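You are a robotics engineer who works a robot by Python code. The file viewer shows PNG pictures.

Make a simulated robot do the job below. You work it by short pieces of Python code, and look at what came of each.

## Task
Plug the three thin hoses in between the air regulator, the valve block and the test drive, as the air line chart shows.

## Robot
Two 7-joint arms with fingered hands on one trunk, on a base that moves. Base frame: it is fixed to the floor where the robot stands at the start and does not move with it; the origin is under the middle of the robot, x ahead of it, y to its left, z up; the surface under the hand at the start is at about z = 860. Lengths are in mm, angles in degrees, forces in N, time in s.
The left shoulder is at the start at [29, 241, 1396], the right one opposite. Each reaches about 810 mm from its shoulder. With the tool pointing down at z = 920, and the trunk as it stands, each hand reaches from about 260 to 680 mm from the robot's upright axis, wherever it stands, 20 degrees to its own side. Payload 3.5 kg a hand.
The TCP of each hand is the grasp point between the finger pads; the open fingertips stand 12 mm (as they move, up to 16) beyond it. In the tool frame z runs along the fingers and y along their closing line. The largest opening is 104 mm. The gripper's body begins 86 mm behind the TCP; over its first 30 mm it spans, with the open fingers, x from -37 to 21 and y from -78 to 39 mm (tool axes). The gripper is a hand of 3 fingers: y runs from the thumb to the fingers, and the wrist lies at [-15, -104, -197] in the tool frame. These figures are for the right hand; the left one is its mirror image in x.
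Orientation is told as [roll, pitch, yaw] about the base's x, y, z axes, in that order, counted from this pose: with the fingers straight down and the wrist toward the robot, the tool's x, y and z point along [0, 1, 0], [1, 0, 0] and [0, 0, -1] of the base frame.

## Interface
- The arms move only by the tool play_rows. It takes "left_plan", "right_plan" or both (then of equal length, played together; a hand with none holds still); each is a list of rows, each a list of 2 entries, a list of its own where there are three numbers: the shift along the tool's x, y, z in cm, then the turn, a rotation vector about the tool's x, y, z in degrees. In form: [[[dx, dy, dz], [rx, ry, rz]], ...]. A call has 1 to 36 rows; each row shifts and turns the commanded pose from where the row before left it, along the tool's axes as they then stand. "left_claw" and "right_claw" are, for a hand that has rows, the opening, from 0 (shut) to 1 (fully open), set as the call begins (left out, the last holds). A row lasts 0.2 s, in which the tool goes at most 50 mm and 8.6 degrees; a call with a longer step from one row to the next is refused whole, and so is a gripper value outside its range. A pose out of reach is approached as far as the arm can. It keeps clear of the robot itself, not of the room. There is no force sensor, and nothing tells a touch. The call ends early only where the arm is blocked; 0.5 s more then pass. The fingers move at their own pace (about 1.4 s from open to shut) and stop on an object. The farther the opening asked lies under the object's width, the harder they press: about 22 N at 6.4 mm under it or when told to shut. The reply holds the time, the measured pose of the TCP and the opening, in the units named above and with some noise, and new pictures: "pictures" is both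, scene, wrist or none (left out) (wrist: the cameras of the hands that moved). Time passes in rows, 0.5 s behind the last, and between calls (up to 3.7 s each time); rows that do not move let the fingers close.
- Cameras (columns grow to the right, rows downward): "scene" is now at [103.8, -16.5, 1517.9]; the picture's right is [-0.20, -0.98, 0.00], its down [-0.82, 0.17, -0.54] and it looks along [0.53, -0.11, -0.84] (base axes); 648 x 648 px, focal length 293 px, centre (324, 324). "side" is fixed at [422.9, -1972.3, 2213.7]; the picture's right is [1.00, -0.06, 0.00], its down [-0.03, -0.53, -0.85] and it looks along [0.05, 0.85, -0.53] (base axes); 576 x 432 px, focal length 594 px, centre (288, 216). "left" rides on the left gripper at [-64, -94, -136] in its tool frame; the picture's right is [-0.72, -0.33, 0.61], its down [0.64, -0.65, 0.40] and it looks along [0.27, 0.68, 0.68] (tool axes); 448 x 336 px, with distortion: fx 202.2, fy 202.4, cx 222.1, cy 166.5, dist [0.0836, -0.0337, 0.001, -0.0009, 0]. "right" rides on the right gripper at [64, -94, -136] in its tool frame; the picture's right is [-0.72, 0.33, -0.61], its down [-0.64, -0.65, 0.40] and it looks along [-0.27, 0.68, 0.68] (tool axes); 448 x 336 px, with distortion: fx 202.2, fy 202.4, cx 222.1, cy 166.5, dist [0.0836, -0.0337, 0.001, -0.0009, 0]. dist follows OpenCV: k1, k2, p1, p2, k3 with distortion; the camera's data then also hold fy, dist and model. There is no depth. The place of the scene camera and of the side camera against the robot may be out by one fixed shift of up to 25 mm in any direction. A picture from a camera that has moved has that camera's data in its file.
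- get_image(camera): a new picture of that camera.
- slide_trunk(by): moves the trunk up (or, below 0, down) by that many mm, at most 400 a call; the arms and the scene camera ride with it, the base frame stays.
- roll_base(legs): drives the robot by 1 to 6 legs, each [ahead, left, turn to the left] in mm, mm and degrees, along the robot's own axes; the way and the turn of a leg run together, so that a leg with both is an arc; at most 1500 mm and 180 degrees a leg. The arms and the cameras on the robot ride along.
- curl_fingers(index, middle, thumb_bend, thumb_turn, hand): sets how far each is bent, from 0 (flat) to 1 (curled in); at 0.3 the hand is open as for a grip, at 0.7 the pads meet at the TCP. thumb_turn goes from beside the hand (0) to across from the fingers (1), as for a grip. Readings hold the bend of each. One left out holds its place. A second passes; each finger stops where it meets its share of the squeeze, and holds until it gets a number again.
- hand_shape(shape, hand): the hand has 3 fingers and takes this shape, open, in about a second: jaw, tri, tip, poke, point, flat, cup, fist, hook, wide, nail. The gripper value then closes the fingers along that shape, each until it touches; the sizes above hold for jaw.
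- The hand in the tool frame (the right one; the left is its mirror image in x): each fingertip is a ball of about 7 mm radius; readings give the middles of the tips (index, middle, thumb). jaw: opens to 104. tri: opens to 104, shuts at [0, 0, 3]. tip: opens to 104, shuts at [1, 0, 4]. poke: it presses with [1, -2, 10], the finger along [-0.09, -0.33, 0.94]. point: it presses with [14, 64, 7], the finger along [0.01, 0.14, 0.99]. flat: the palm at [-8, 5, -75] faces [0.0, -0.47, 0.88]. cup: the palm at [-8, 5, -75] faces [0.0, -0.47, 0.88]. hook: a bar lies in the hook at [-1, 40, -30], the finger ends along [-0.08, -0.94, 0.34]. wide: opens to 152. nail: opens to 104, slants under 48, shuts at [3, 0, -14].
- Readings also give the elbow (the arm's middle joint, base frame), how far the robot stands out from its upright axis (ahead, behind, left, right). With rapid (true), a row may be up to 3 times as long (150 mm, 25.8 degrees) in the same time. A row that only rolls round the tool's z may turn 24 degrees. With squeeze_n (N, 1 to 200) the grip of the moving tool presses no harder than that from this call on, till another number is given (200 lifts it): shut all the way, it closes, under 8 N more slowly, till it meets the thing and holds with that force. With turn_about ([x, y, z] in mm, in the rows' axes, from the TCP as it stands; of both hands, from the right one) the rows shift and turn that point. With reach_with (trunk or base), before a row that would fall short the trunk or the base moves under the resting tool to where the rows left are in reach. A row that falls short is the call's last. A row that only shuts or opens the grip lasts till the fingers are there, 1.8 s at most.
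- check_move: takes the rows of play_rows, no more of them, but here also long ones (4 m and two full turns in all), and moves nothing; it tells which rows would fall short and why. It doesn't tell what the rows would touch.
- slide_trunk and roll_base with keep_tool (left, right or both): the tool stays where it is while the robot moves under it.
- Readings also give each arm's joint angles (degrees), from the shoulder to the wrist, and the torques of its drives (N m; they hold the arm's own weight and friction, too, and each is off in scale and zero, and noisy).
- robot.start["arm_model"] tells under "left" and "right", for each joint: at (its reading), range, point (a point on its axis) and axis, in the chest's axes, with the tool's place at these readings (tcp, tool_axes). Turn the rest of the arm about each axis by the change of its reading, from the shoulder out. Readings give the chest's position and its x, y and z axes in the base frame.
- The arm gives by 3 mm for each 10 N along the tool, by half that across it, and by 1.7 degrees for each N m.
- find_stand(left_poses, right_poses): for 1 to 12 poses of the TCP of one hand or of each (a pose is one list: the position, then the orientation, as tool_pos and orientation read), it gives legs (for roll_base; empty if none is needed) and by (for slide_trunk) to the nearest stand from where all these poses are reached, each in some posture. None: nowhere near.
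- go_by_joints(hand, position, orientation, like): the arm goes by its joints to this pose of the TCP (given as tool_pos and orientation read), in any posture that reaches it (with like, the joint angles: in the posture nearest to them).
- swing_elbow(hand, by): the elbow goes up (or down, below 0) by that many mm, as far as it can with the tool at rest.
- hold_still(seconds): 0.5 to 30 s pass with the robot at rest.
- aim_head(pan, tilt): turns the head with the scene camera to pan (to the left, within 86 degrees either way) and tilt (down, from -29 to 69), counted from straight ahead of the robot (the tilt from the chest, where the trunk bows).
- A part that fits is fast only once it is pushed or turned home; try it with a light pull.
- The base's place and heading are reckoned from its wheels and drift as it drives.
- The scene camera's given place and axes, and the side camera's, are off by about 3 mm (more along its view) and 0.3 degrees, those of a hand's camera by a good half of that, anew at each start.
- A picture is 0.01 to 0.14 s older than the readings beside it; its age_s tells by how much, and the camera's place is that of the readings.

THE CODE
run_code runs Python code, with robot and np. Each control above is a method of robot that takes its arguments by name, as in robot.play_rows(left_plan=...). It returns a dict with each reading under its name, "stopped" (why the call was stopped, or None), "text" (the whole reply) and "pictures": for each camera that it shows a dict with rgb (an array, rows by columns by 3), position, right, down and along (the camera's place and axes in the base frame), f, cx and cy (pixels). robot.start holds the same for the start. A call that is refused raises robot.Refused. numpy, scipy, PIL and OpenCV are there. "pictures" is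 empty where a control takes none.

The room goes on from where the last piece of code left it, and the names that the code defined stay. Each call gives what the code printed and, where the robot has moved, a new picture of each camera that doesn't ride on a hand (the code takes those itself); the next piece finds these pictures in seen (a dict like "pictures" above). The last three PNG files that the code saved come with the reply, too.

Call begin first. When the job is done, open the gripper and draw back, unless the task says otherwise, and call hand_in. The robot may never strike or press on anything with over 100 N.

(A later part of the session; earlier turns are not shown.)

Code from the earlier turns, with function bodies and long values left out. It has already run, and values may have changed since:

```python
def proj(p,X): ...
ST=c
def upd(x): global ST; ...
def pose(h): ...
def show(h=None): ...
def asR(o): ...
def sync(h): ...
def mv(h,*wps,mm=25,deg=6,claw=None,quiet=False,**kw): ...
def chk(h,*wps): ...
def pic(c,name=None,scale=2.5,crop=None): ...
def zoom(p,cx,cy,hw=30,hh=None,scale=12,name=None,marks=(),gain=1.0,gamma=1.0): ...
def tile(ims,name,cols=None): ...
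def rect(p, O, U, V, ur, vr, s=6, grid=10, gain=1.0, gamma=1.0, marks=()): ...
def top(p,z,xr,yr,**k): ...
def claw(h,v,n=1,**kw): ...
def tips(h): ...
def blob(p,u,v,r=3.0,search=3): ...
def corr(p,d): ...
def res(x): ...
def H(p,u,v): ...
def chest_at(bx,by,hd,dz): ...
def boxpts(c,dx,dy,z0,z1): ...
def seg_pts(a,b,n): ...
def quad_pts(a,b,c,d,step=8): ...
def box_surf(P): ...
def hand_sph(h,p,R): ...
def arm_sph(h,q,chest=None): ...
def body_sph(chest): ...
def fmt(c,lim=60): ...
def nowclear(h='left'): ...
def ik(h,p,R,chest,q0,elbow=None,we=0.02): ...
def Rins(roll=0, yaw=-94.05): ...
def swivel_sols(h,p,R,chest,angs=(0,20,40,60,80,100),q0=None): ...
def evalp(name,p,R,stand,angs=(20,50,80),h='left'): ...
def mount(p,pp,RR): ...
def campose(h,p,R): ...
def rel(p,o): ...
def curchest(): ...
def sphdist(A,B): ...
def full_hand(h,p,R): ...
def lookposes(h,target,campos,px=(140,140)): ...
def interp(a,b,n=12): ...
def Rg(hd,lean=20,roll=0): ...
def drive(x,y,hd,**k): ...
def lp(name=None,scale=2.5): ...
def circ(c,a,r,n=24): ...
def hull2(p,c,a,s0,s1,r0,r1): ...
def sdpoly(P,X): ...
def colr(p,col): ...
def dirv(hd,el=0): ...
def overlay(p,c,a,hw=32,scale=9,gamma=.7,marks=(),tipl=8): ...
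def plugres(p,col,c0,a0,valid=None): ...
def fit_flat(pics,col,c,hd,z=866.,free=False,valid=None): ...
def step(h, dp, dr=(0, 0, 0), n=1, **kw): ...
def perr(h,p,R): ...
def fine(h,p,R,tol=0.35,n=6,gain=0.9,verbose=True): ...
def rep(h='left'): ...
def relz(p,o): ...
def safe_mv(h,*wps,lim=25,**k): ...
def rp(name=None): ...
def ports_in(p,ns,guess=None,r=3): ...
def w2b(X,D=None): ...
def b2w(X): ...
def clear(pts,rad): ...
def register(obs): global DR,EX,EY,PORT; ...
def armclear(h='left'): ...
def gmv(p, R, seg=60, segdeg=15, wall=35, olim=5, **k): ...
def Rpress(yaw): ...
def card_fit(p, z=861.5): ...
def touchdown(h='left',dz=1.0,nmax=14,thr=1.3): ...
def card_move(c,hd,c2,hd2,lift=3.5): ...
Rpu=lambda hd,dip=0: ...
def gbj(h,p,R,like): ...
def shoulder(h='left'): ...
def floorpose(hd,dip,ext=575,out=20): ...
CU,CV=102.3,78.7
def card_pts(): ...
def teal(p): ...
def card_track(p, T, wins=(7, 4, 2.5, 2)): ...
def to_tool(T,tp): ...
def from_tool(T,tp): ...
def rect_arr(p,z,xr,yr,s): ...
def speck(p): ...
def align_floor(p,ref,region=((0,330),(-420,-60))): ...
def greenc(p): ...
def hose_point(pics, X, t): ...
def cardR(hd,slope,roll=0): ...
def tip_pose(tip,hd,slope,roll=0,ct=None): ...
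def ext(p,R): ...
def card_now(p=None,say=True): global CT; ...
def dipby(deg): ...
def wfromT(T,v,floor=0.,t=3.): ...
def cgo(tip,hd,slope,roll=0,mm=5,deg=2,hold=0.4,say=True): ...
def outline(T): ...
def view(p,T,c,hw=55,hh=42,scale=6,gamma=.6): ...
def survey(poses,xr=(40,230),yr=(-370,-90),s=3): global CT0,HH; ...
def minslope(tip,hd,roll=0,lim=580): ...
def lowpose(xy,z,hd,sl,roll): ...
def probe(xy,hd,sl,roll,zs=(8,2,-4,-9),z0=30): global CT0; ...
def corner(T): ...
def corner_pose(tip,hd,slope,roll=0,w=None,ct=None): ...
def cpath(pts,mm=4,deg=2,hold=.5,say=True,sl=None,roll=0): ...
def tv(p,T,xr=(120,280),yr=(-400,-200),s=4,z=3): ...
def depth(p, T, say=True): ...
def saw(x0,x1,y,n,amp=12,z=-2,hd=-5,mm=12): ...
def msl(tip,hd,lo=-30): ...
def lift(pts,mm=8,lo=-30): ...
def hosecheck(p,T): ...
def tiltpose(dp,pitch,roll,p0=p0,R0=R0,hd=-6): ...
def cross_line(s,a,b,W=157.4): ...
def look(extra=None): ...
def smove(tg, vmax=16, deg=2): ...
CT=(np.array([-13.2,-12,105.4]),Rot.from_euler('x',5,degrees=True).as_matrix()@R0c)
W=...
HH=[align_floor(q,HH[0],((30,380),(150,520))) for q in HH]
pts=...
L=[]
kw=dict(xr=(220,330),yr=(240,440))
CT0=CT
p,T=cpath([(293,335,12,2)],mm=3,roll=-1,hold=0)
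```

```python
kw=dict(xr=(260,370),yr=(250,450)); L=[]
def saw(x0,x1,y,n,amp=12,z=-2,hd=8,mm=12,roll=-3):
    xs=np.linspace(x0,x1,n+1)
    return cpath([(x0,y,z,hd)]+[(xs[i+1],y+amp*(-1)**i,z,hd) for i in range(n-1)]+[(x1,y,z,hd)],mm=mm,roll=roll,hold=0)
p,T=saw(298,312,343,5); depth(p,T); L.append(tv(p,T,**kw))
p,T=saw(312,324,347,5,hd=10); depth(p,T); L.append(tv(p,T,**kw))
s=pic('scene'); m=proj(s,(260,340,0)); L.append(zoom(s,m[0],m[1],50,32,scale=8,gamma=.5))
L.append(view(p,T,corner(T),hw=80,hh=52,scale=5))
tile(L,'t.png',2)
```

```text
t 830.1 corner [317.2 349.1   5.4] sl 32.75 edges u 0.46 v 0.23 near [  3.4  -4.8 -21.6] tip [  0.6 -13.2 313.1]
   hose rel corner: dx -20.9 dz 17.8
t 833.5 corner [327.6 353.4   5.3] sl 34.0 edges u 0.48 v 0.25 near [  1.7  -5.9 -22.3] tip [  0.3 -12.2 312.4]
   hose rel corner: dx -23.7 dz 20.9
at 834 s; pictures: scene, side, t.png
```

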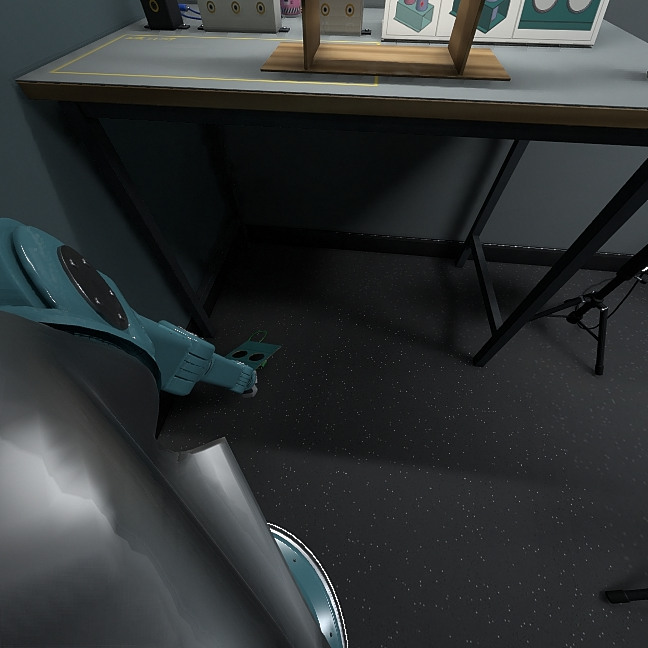

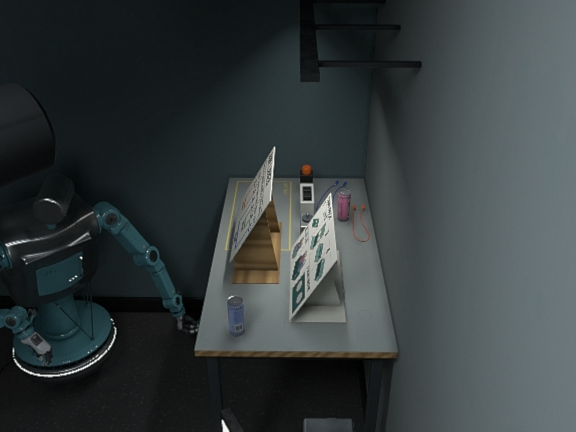

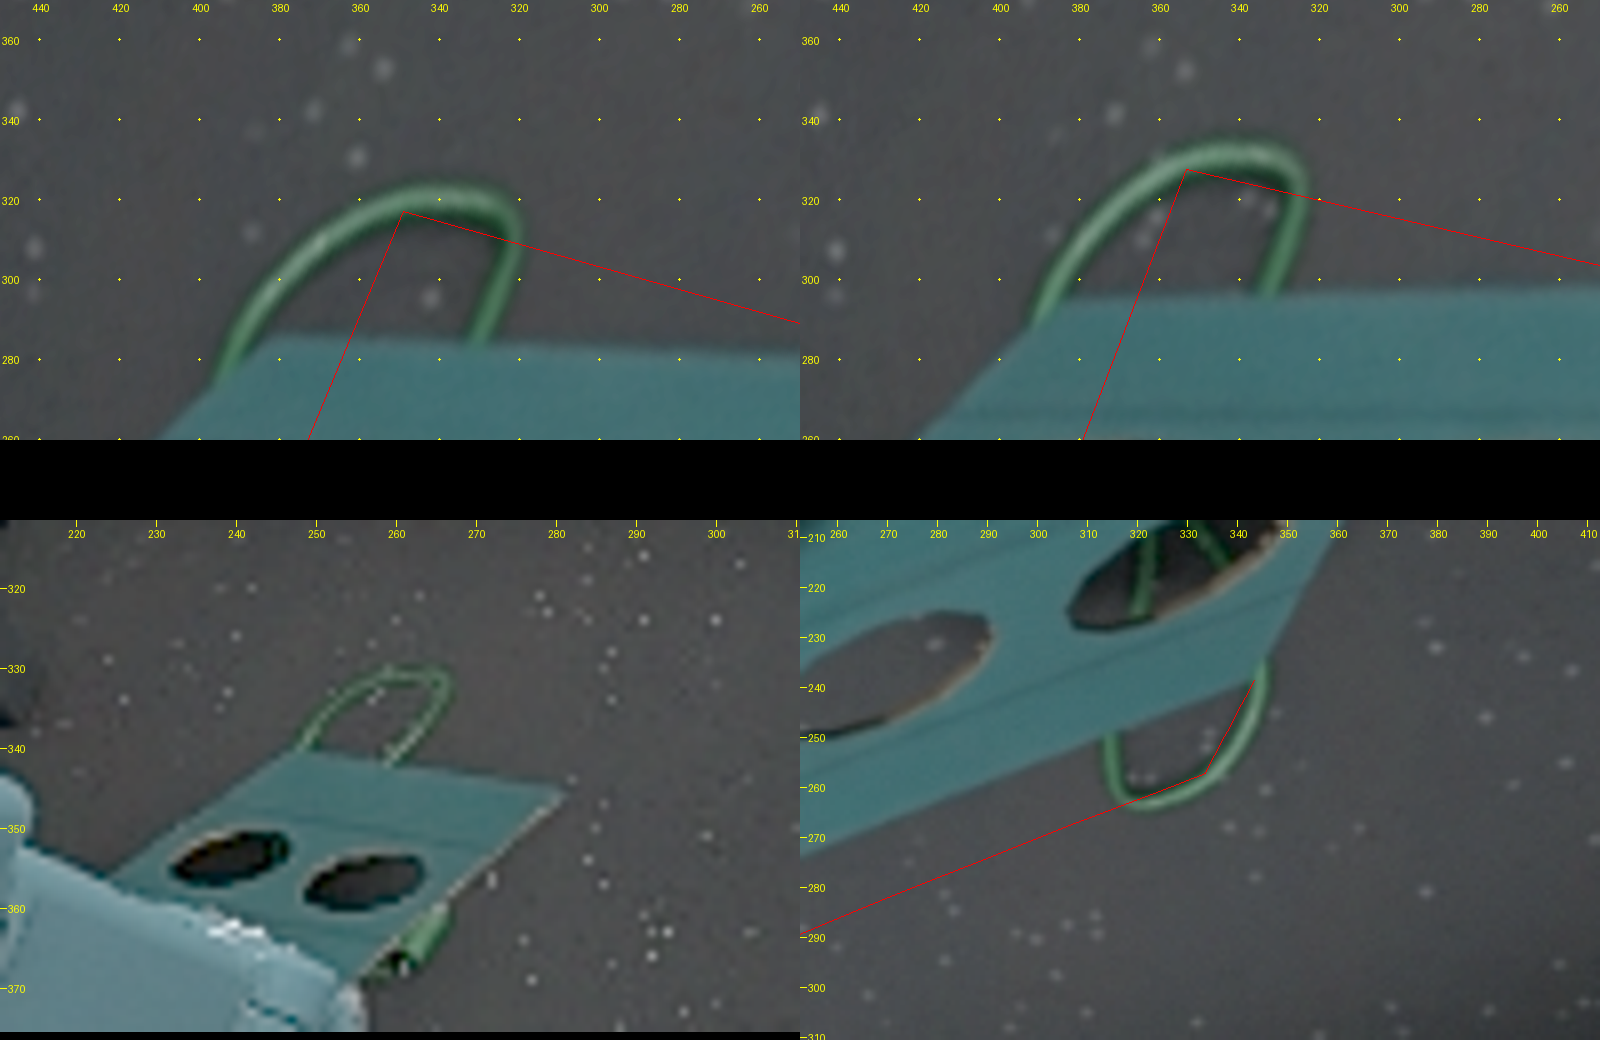

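```python
rl=lambda sl:-0.2*sl if sl>0 else -0.1*sl
def cp2(tip,hd,lo):
    for sl in np.arange(lo,45,.25):
        pr=corner_pose(tip,hd,sl,rl(sl))
        if ext(*pr)<577: return pr,sl
PP=[((330,350,20),11,0),((333,352,50),12,0),((335,354,90),13,0),((333,357,140),14,0),((330,360,200),15,-20),((325,363,270),16,-20),((315,367,350),17,-20),((300,370,450),18,-28),((270,375,560),19,-40),((225,378,670),20,-52),((175,380,770),20,-62),((145,380,860),20,-68)]
WW=[cp2(*a) for a in PP]; print([w[1] for w in WW]); WW=[w[0] for w in WW]
x=chk('left',*WW)
if 'every row is in reach' in x['text']:
    L=[]
    for seg in (WW[:4],WW[4:7],WW[7:9],WW[9:]):
        mv('left',*seg,mm=7,deg=2,quiet=True); s=pic('scene'); c=corner(from_tool(CT0,pose('left'))); m=proj(s,c-[20,30,90]); L.append(zoom(s,m[0],m[1],80,65,scale=4,gamma=.5)); print(ST['clock'],c,ST['left_joint angles'],fmt(armclear(),150))
    p=lp(); L.append(zoom(p,300,170,107,87,scale=3,gamma=.6))
    sd=pic('side'); m=proj(sd,c-[50,0,100]); L.append(zoom(sd,m[0],m[1],64,52,scale=5,gamma=.6))
    tile(L,'t.png',2)
```

```text
[np.float64(30.0), np.float64(24.5), np.float64(18.25), np.float64(11.25), np.float64(3.75), np.float64(-4.25), np.float64(-13.25), np.float64(-24.25), np.float64(-37.0), np.float64(-51.0), np.float64(-62.0), np.float64(-68.0)]
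every row is in reach
left fingertips at the last pose, as now bent (base frame): [[40.0, 353.0, 570.0], [50.0, 337.0, 569.0], [34.0, 344.0, 573.0]]
836.8 [334.4 359.1 142.3] [23.2, 17.5, -30.7, 27.2, -62.0, -34.4, -23.3] {}
840.3 [315.2 367.3 349.8] [23.1, 12.1, -31.8, 26.5, -70.2, -63.9, -19.7] {}
843.9 [268.6 377.9 561.2] [22.5, 13.9, -30.5, 29.2, -74.3, -86.3, -20.8] {}
850.8 [141.9 383.4 860.9] [-2.0, 23.9, -4.8, 73.4, -97.5, -101.7, -42.7] {}
at 851 s; pictures: scene, side, t.png
```

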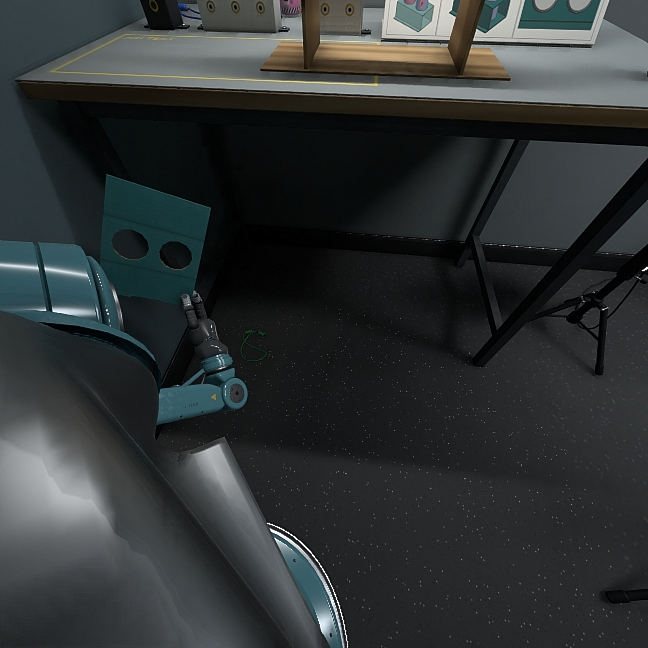

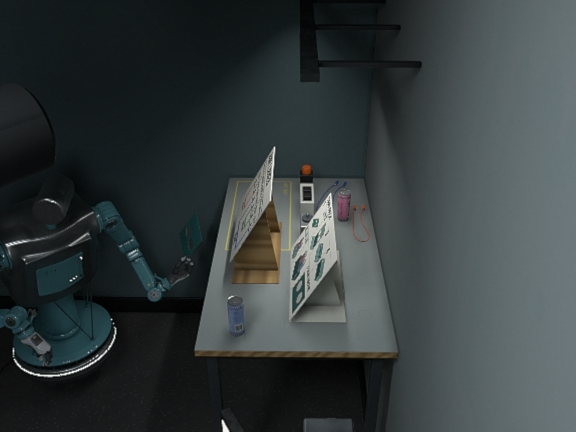

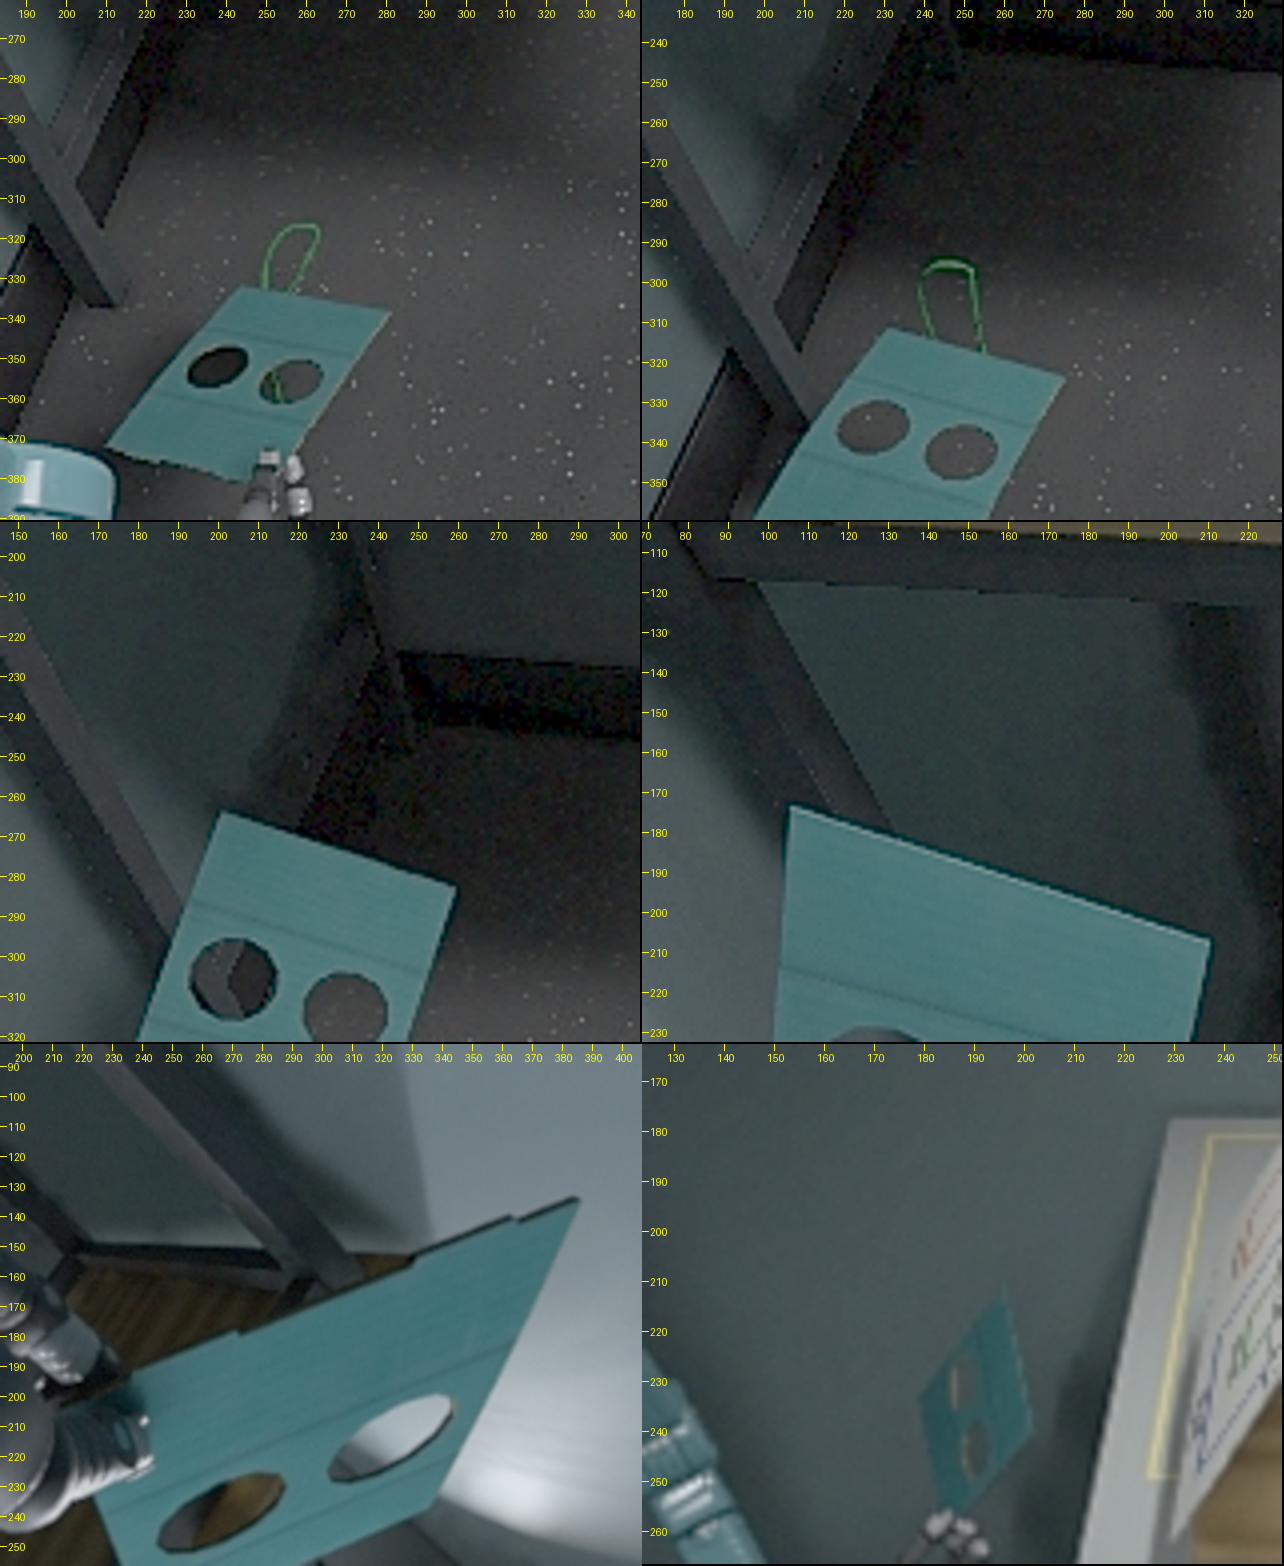

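```python
mv('left',*W[:3],mm=25,deg=4,quiet=True)
HH=[]
p,T=cpath([(400,340,215,15,12)],mm=15); HH.append(p); CT0=CT
p,T=cpath([(390,230,215,0,12)],mm=15); HH.append(p)
p,T=cpath([(190,230,60,0,26)],mm=15); HH.append(p)
p,T=cpath([(160,330,50,20,27)],mm=15); HH.append(p)
HH=[align_floor(q,HH[0],((30,400),(150,520))) for q in HH]
tile([top(q,3,(140,390),(230,470),s=3,grid=20,gamma=.5) for q in HH],'t.png',2)
```

```text
t 858.4 corner [399.8 344.9 215.8] sl 12 edges u 0.19 v 0.09 near [  4.8  -8.2 -20.7] tip [  3.8  -1.7 314.1]
t 860.9 corner [390.3 233.6 216.4] sl 12 edges u 0.18 v 0.09 near [  4.   -6.7 -23. ] tip [  2.    0.6 311.8]
t 864.6 corner [192.1 225.   58.7] sl 26 edges u 0.37 v 0.23 near [  2.6  -7.1 -22. ] tip [  8.5  -1.5 312.8]
t 867.7 corner [163.5 325.7  50.6] sl 27 edges u 0.38 v 0.24 near [  4.   -7.9 -21.1] tip [  9.5  -1.4 313.6]
align 111 [-0. -0.  0. -0.  0.  0.]
align 67 [ 1.47  0.02 -1.07 -0.31 -0.01 -0.02]
align 40 [-0.79 -1.07 -2.05 -0.18 -0.14  0.01]
align 43 [-0.7  -1.99 -1.96 -0.09  0.13  0.04]
at 868 s; pictures: scene, side, t.png
```

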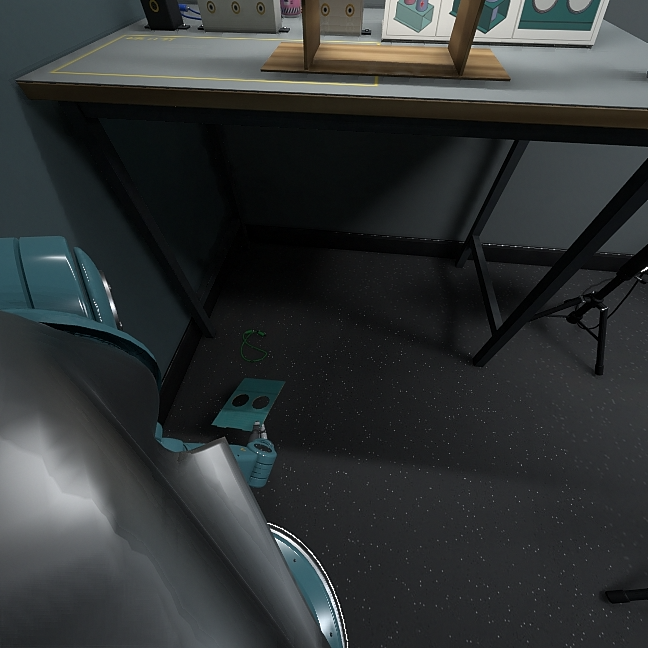

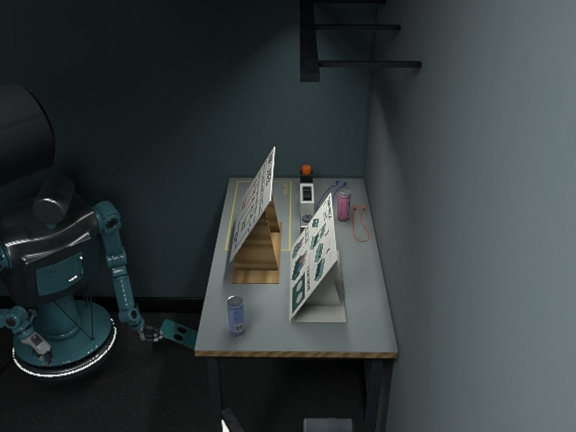

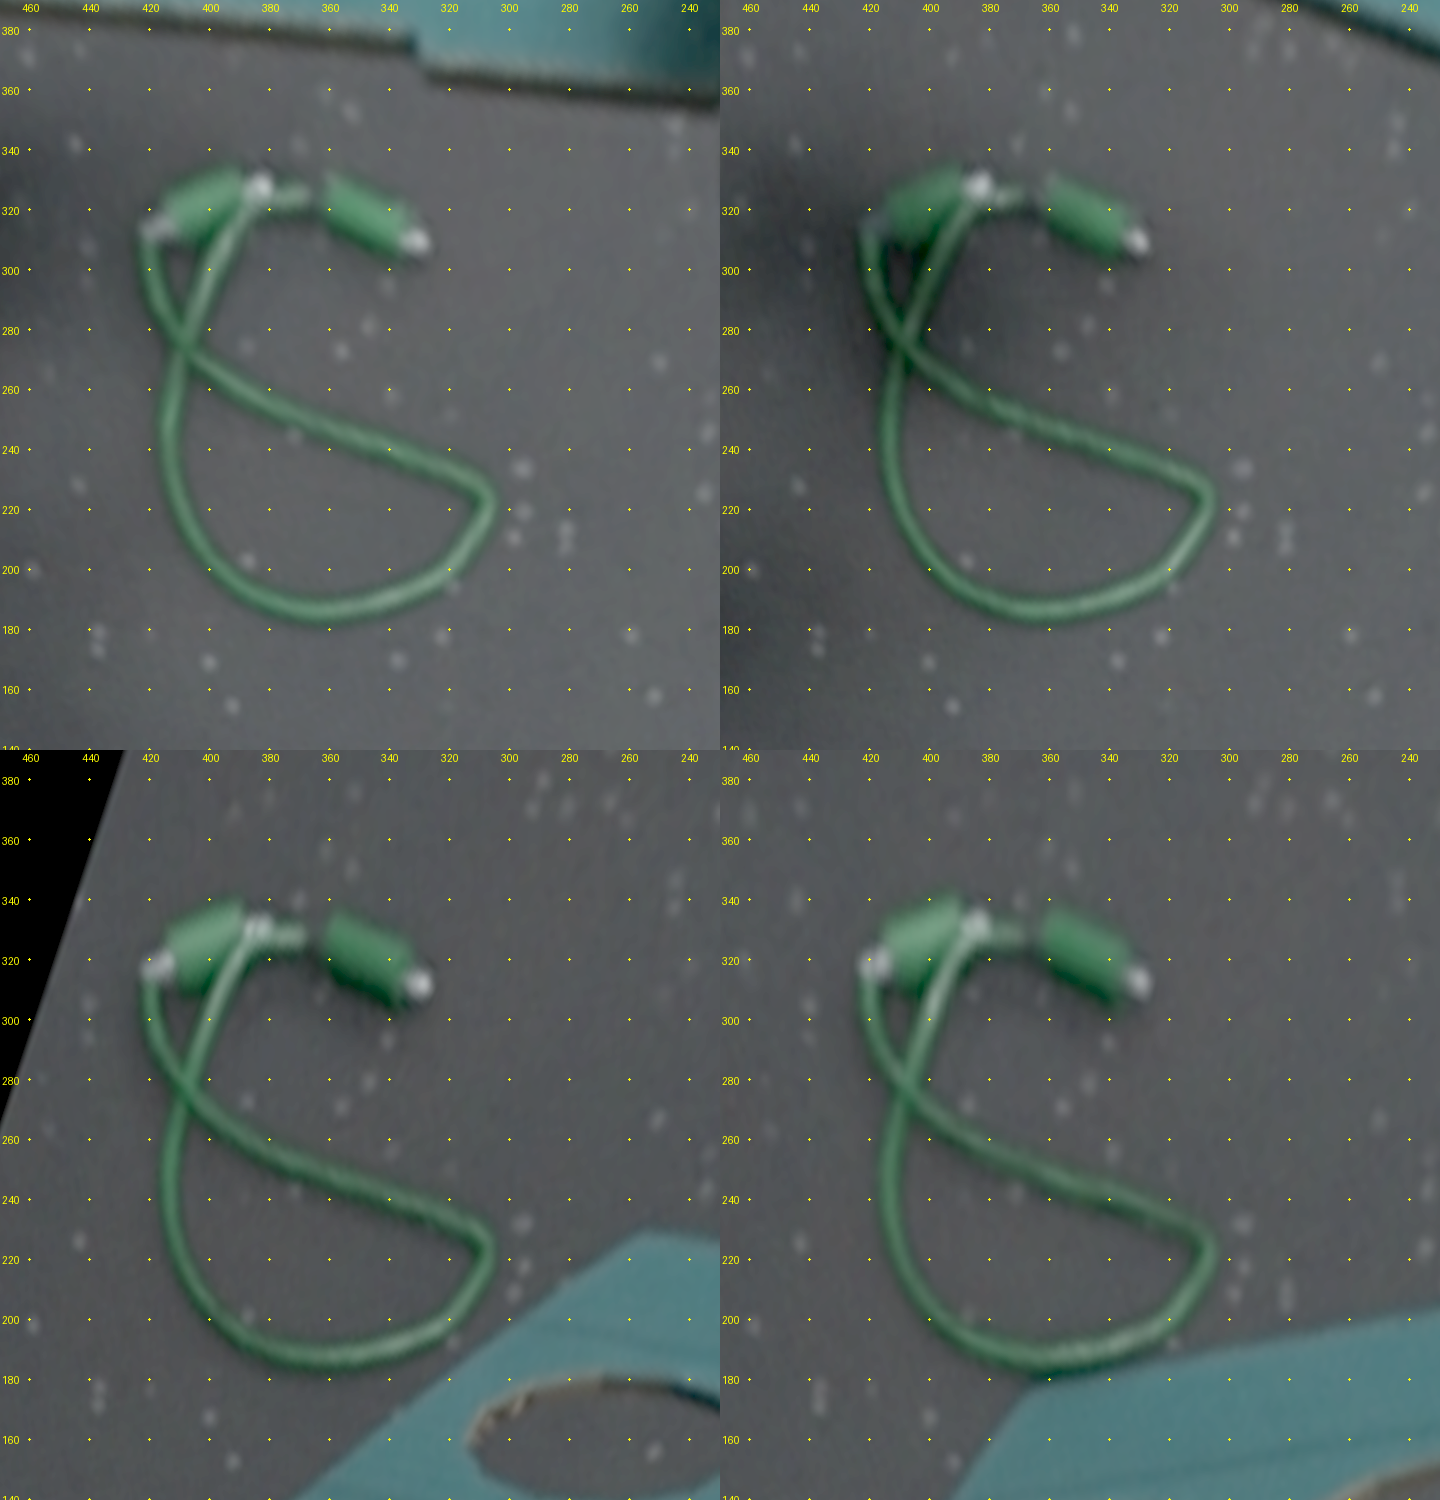

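```python
W1=[corner_pose((130,280,80),20,55),corner_pose((80,250,60),40,82),corner_pose((80,250,60),90,85),corner_pose((130,280,60),130,88),corner_pose((215,320,40),160,88)]
print([round(ext(*w)) for w in W1]); x=chk('left',*W1)
```

```text
[390, 478, 477, 490, 548]
every row is in reach
left fingertips at the last pose, as now bent (base frame): [[234.0, 306.0, 351.0], [240.0, 320.0, 351.0], [226.0, 314.0, 353.0]]
at 868 s; pictures: scene, side
```

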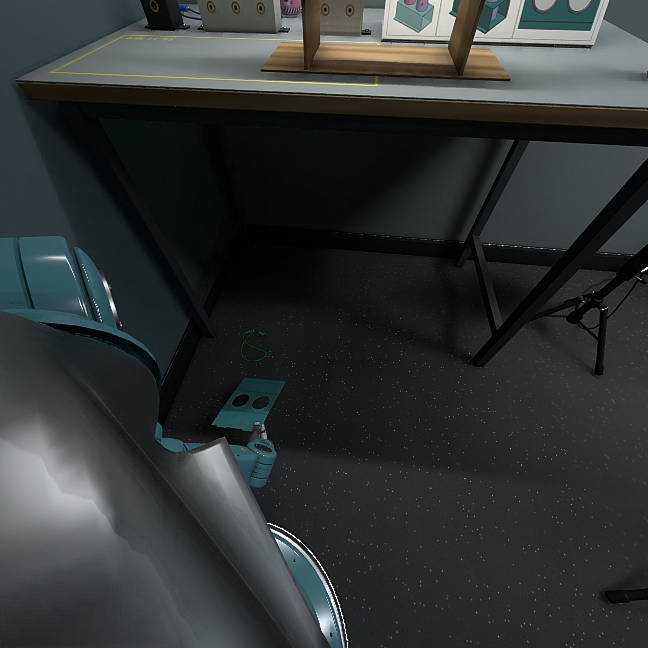

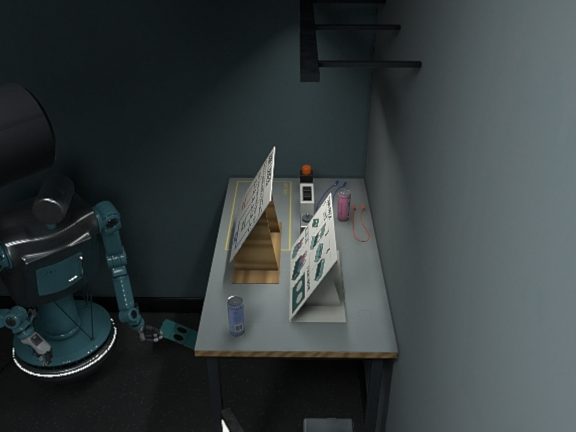

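```python
pR,RR=pose('right'); tgR=(rel((250,-400,520),(0,0,0))[0],RR); x=chk('right',tgR)
if 'every row is in reach' in x['text']: mv('right',tgR,mm=30,quiet=True); show('right')
print('right shoulder',shoulder('right'),'left',shoulder())
for tip,hd in (((-300,-230,0),-95),((-340,-237,0),-100),((-260,-240,0),-90),((-220,-240,0),-85)):
    sl=minslope(tip,hd,-6); print(tip,hd,sl,'right dist',np.linalg.norm((np.array(tip)-shoulder('right'))[:2]).round())
    x=chk('left',corner_pose((190,100,80),-20,28),corner_pose((60,-120,80),-50,28),corner_pose(np.add(tip,[0,0,60]),hd,28,-6),corner_pose(tip,hd,sl,-6),corner_pose(np.add(tip,[0,0,190]),hd,8,-2))
```

```text
right hand would fall short: row 1, 2, 3, 4, 5, 6 (row 1: joint 4 at its end (1 is at the shoulder); short by 21.0 mm and 0.0 degrees; another posture of the arm reaches the last pose; with reach_with the robot looks for a place from which the rows are in reach)
right fingertips at the last pose, as now bent (base frame): [[-689.0, -256.0, 513.0], [-696.0, -271.0, 513.0], [-713.0, -249.0, 517.0]]
right shoulder [-621.3 -101.3  897.7] left [-254.   209.2  897.7]
(-300, -230, 0) -95 27.75 right dist 346.0
every row is in reach
left fingertips at the last pose, as now bent (base frame): [[-263.0, 79.0, 219.0], [-278.0, 80.0, 219.0], [-268.0, 80.0, 229.0]]
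(-340, -237, 0) -100 27.75 right dist 312.0
every row is in reach
left fingertips at the last pose, as now bent (base frame): [[-277.0, 68.0, 219.0], [-292.0, 70.0, 219.0], [-281.0, 69.0, 229.0]]
(-260, -240, 0) -90 27.75 right dist 387.0
every row is in reach
left fingertips at the last pose, as now bent (base frame): [[-250.0, 71.0, 219.0], [-265.0, 71.0, 219.0], [-255.0, 71.0, 229.0]]
(-220, -240, 0) -85 27.75 right dist 425.0
every row is in reach
left fingertips at the last pose, as now bent (base frame): [[-237.0, 70.0, 219.0], [-252.0, 69.0, 219.0], [-242.0, 71.0, 229.0]]
at 868 s; pictures: scene, side
```

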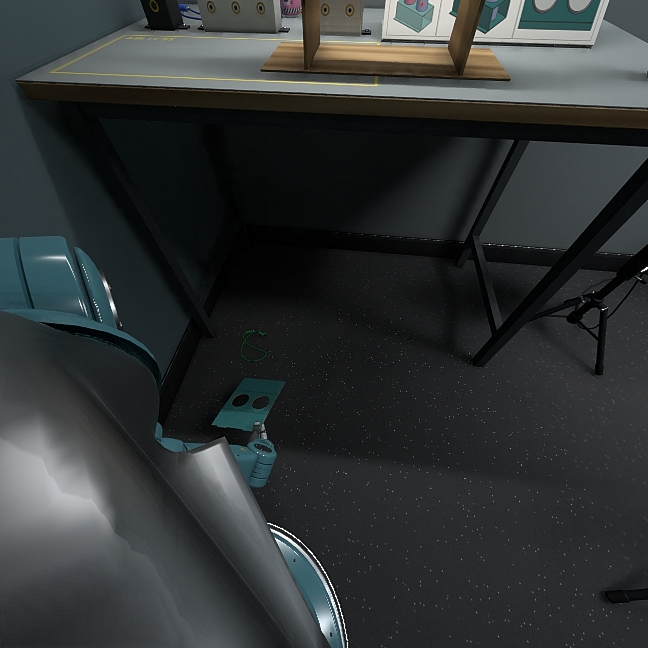

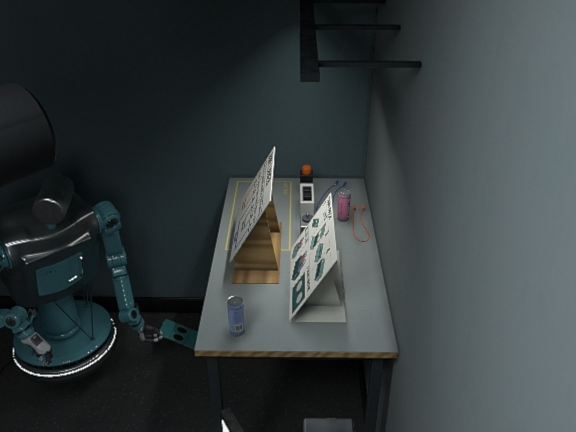

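```python
tgR=(rel((320,-430,380),(0,0,0))[0],RR); x=chk('right',tgR)
if 'every row is in reach' in x['text']: mv('right',tgR,mm=30,quiet=True); show('right')
for w in W1[:4]+[corner_pose((200,300,50),150,88)]:
    mv('left',w,mm=15,deg=4,quiet=True); print(ST['left_joint angles'],ST['left_elbow'],fmt(armclear(),150))
upd(robot.hold_still(seconds=.5)); p,T=card_now(); print(corner(T),corner(CT)); CT0=CT
s=pic('scene'); m=proj(s,(200,330,100))
tile([view(p,T,T[0],hw=110,hh=85,scale=4),zoom(s,m[0],m[1],110,85,scale=4,gamma=.5)],'t.png',2)
```

```text
every row is in reach
right fingertips at the last pose, as now bent (base frame): [[-666.0, -328.0, 373.0], [-673.0, -344.0, 373.0], [-690.0, -322.0, 378.0]]
right [-679.0, -328.6, 379.3] [0.8, 10.2, -28.3] w 8.9 q [-31.5, 71.4, -1.3, 107.1, 36.7, -11.4, 17.0] elb [-883.0, -232.1, 823.0]
 base [-557.8, 194.1, -49.7] chest [-448.9, 67.4, 907.1] [0.569, -0.673, -0.4726] out [385.0, 240.0, 390.0, 594.0] t 869.9
[-6.8, 43.2, -9.4, 108.3, 30.8, -63.3, -88.5] [-163.5, 422.7, 698.1] {}
[5.6, 51.2, 3.8, 81.8, 83.5, -72.2, -110.0] [-103.0, 398.5, 712.0] {}
[-0.5, 43.4, 17.8, 82.1, 82.4, -55.9, -74.3] [-137.5, 408.1, 697.7] {}
[-1.6, 38.8, 27.6, 77.4, 74.0, -43.1, -45.3] [-160.5, 408.4, 687.5] {}
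[12.9, 41.8, 24.9, 59.6, 65.2, -39.1, -30.6] [-115.4, 371.0, 679.3] {}
t 882.7 near [  1.6  -7.  -19.1] far [-38.7 -14.4 235.8] TIP [174.8 268.6 130.2] slope 85.3 ny 0.48 107 0.28 ext 534
[189.2 310.3  50.7] [  4.8 -18.5 315.5]
at 883 s; pictures: scene, side, t.png
```

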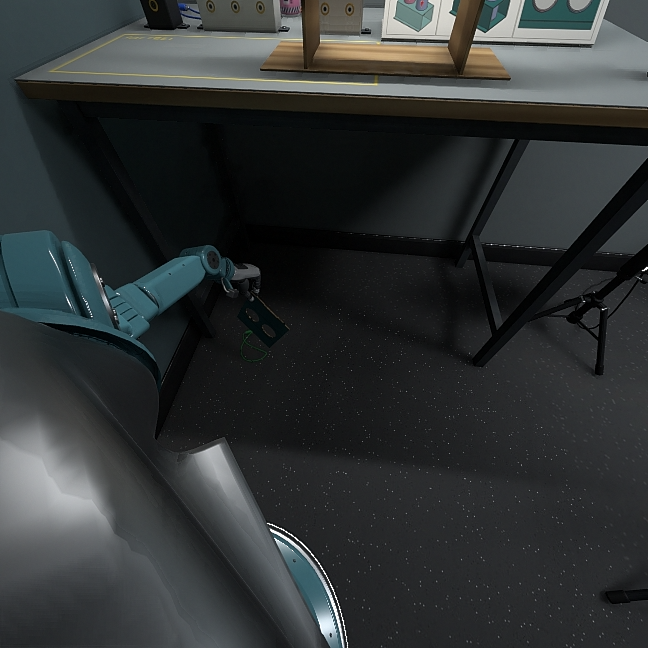

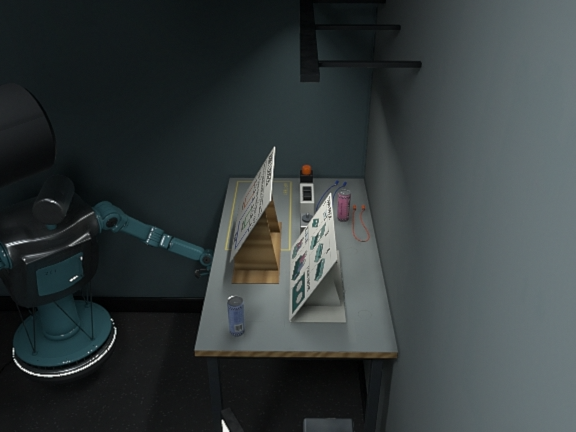

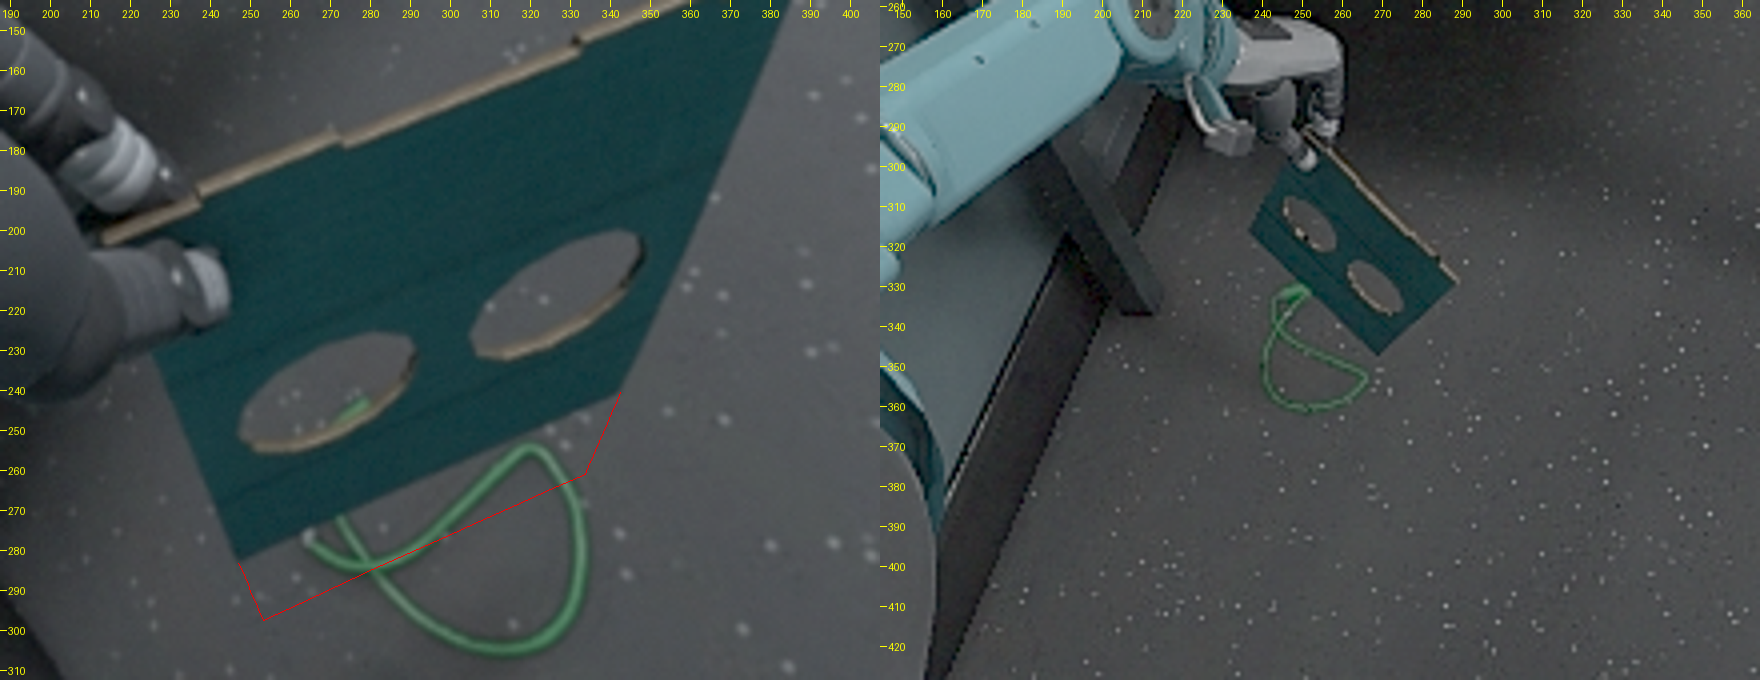

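```python
SL=78
DP=[((210,337,30),140),((210,337,2),140),((130,245,2),138),((40,165,2),125),((-100,95,2),120),((-200,30,2),135),((-250,-50,2),160),((-265,-120,2),175),((-270,-185,2),178)]
DW=[corner_pose(t,h,SL) for t,h in DP]; print([round(ext(*w)) for w in DW]); x=chk('left',*DW)
L=[]
def pegshot():
    p,T=card_now(say=False); c=corner(T); print(ST['clock'],'corner',c,'near',CT[0]+CT[1]@[-CU,-CV,0],'tip',corner(CT))
    s=pic('scene'); m=proj(s,c); L.append(view(p,T,c,hw=80,hh=60,scale=4)); L.append(zoom(s,m[0],m[1],64,48,scale=5,gamma=.5,marks=[m]))
mv('left',DW[0],mm=10,deg=3,quiet=True); p,T=card_now(say=False); CT0=CT; print(corner(T))
DW=[corner_pose(t,h,SL) for t,h in DP]
mv('left',DW[1],mm=5,quiet=True); pegshot()
mv('left',DW[2],mm=12,quiet=True); pegshot()
tile(L,'t.png',2)
```

```text
[608, 625, 551, 490, 427, 418, 448, 487, 531]
left hand would fall short: row 2, 3 (row 2: the arm is stretched; short by 18.0 mm and 4.0 degrees; another posture of the arm reaches the last pose; with reach_with the robot looks for a place from which the rows are in reach)
left fingertips at the last pose, as now bent (base frame): [[-194.0, -192.0, 304.0], [-192.0, -176.0, 303.0], [-205.0, -187.0, 306.0]]
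RESYNC clock: 884.1
left_tool_pos: [249.4, 289.2, 346.1]
left_orientation: [-0.3, 7.6, -36.8]
left_gripper_width: 0.0
left_shape: jaw
left_bend: [0.7, 0.71, 0.69, 1.0]
left_fingertips: [[-6.5, 2.6, 4.1], [9.5, 4.3, 4.1], [-0.8, -8.9, 3.1]]
left_joint angles: [44.8, 46.8, 14.2, 17.0, 75.8, -43.5, -66.0]
left_joint torques: [4.52, 12.35, 0.75, 3.48, 0.37, 0.2, 0.05]
left_elbow: [-28.0, 289.6, 710.3]
left hand out of reach, approached as far as the arm can: row 5 (row 5: the arm is stretched; short by 9.0 mm and 2.0 degrees)
right_tool_pos: [-678.3, -327.9, 378.9]
right_orientation: [0.7, 10.2, -28.4]
r
[200.6 323.6  34.8]
RESYNC clock: 884.7
left_tool_pos: [249.2, 289.3, 345.9]
left_orientation: [-0.4, 7.6, -36.8]
left_gripper_width: 0.0
left_shape: jaw
left_bend: [0.7, 0.71, 0.69, 1.0]
left_fingertips: [[-6.5, 2.6, 4.1], [9.5, 4.3, 4.1], [-0.8, -8.9, 3.1]]
left_joint angles: [48.6, 46.9, 15.3, 11.5, 74.9, -43.2, -70.3]
left_joint torques: [5.48, 12.11, 0.47, 3.3, 0.37, 0.14, 0.04]
left_elbow: [-18.5, 283.8, 722.0]
left hand out of reach, approached as far as the arm can: row 1 (row 1: the arm is stretched; short by 4.0 mm and 0.0 degrees)
right_tool_pos: [-678.5, -327.6, 378.8]
right_orientation: [0.7, 10.2, -28.3]
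r
884.7 corner [200.7 323.6  35. ] near [  4.4  -4.8 -18.5] tip [  0.6 -17.8 316. ]
887.2 corner [134.1 248.7   3.4] near [  3.3  -7.1 -19.3] tip [  4.1 -19.6 315.3]
at 887 s; pictures: scene, side, t.png
```

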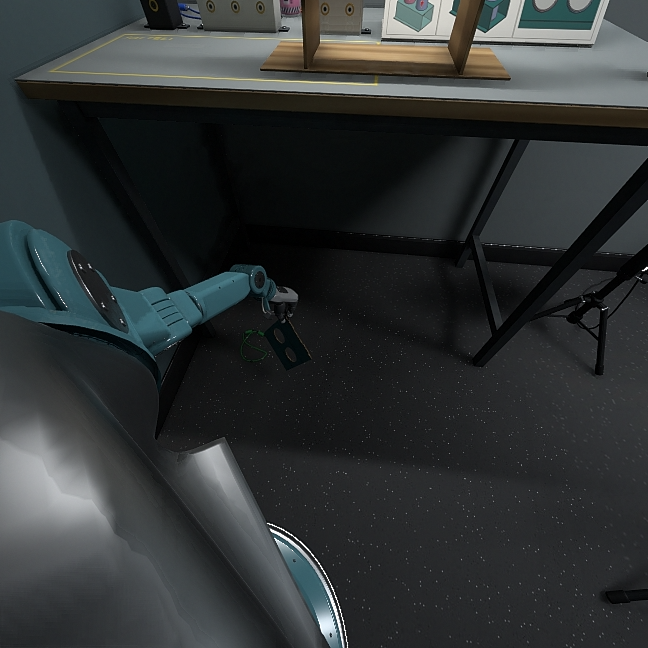

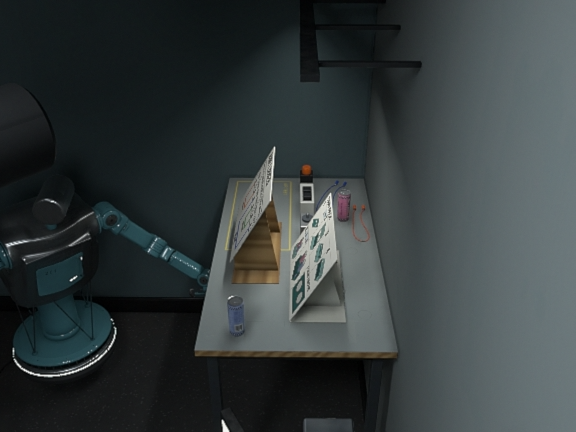

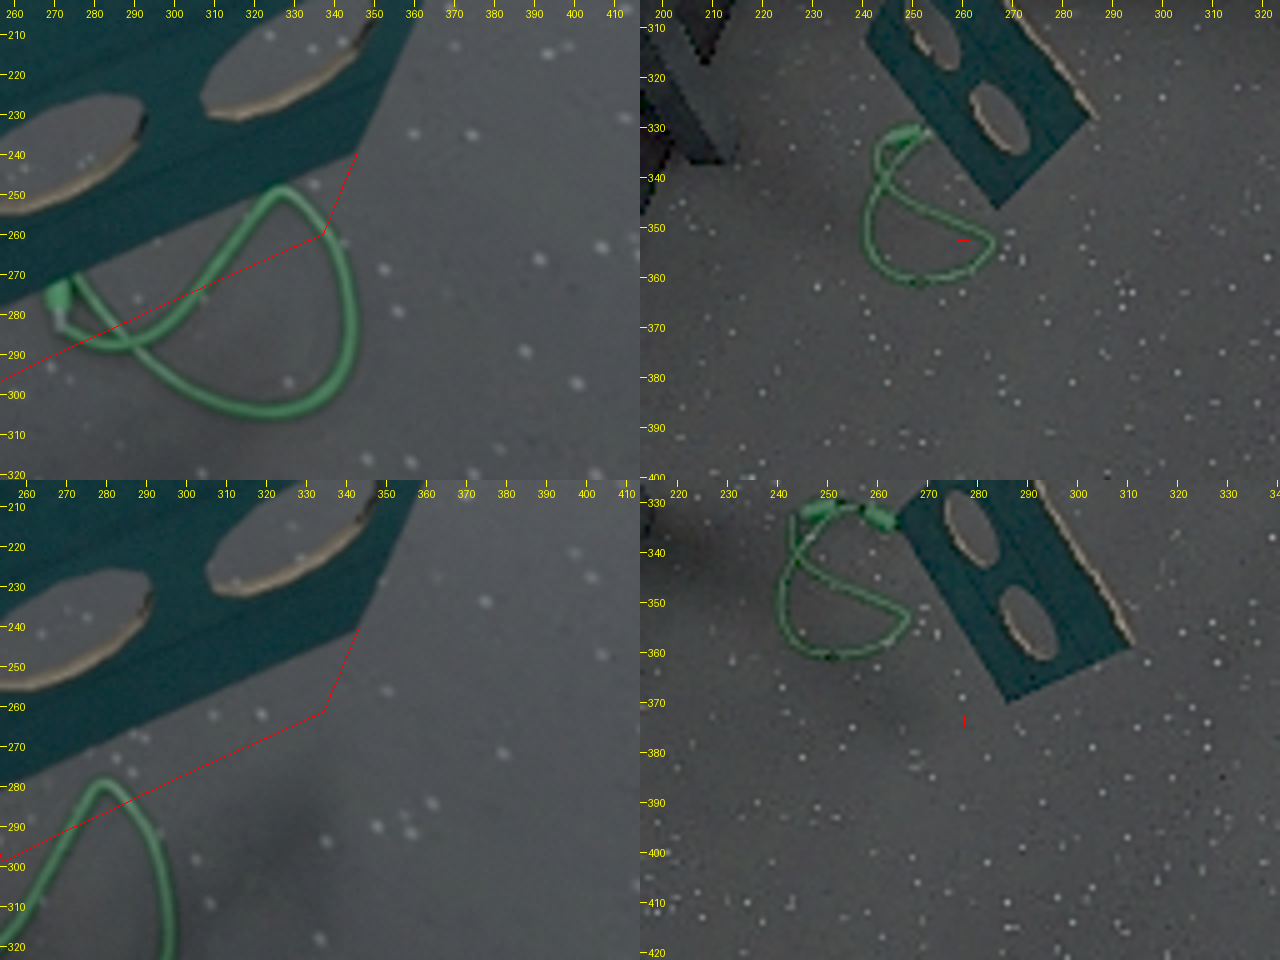

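```python
DP=[((134,248,40),138,85),((208,337,35),143,97),((208,337,3),143,97),((130,245,3),138,90),((40,165,3),125,85),((-100,95,3),120,82),((-200,30,3),135,82),((-250,-50,3),160,82),((-265,-120,3),175,82),((-270,-185,3),178,82)]
DW=[corner_pose(*a) for a in DP]; print([round(ext(*w)) for w in DW]); x=chk('left',*DW)
assert 'every row is in reach' in x['text']
L=[]
mv('left',*DW[:2],mm=15,deg=3,quiet=True); upd(robot.hold_still(seconds=.5)); p,T=card_now(say=False); CT0=CT; print(corner(T))
DW=[corner_pose(*a) for a in DP]
mv('left',DW[2],mm=5,quiet=True); pegshot()
mv('left',DW[3],mm=10,quiet=True); pegshot()
tile(L,'t.png',2)
```

```text
[495, 551, 573, 508, 462, 409, 404, 444, 492, 538]
left hand would fall short: row 22 (row 22: the arm would meet the robot's body; short by 15.0 mm and 5.0 degrees; another posture of the arm reaches the last pose; with reach_with the robot looks for a place from which the rows are in reach)
left fingertips at the last pose, as now bent (base frame): [[-219.0, -194.0, 310.0], [-218.0, -178.0, 310.0], [-230.0, -188.0, 312.0]]
Traceback (most recent call last):
  File "code129", line 3, in <module>
    assert 'every row is in reach' in x['text']
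           ^^^^^^^^^^^^^^^^^^^^^^^^^^^^^^^^^^^^
AssertionError
at 887 s; pictures: scene, side
```

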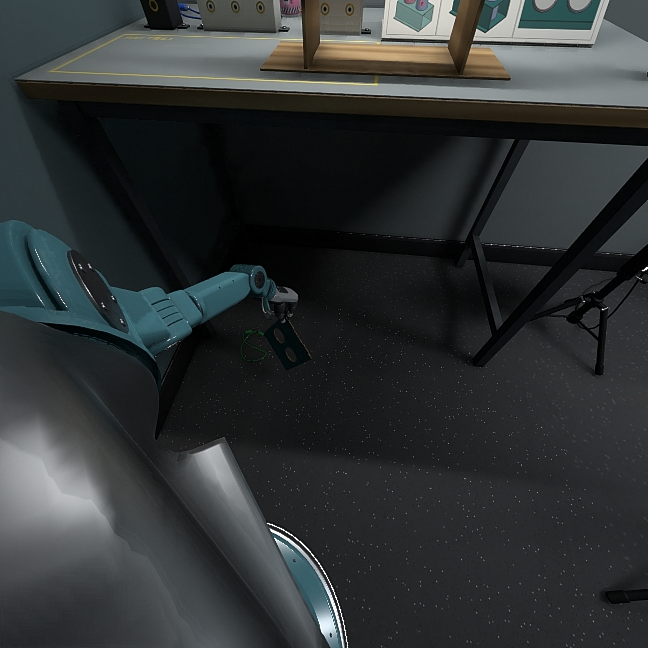

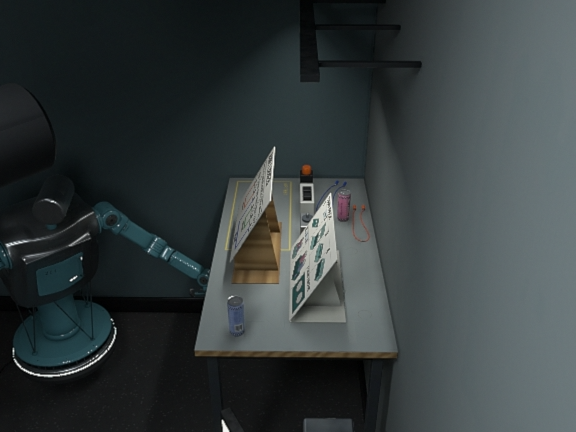

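```python
L=[]
mv('left',*DW[:2],mm=15,deg=3,quiet=True); upd(robot.hold_still(seconds=.5)); p,T=card_now(say=False); CT0=CT; print(corner(T))
DW=[corner_pose(*a) for a in DP]; print([round(ext(*w)) for w in DW[:4]])
mv('left',DW[2],mm=5,quiet=True); pegshot()
mv('left',DW[3],mm=10,quiet=True); pegshot()
tile(L,'t.png',2)
```

```text
[205.6 345.   35.9]
[502, 558, 580, 514]
892.6 corner [208.5 339.9   0.8] near [  6.1  -5.1 -19. ] tip [  5.6 -25.4 315.2]
895.6 corner [149.4 267.9   2.4] near [  2.4  -3.9 -19. ] tip [ 29.9 -27.7 313.9]
at 896 s; pictures: scene, side, t.png
```

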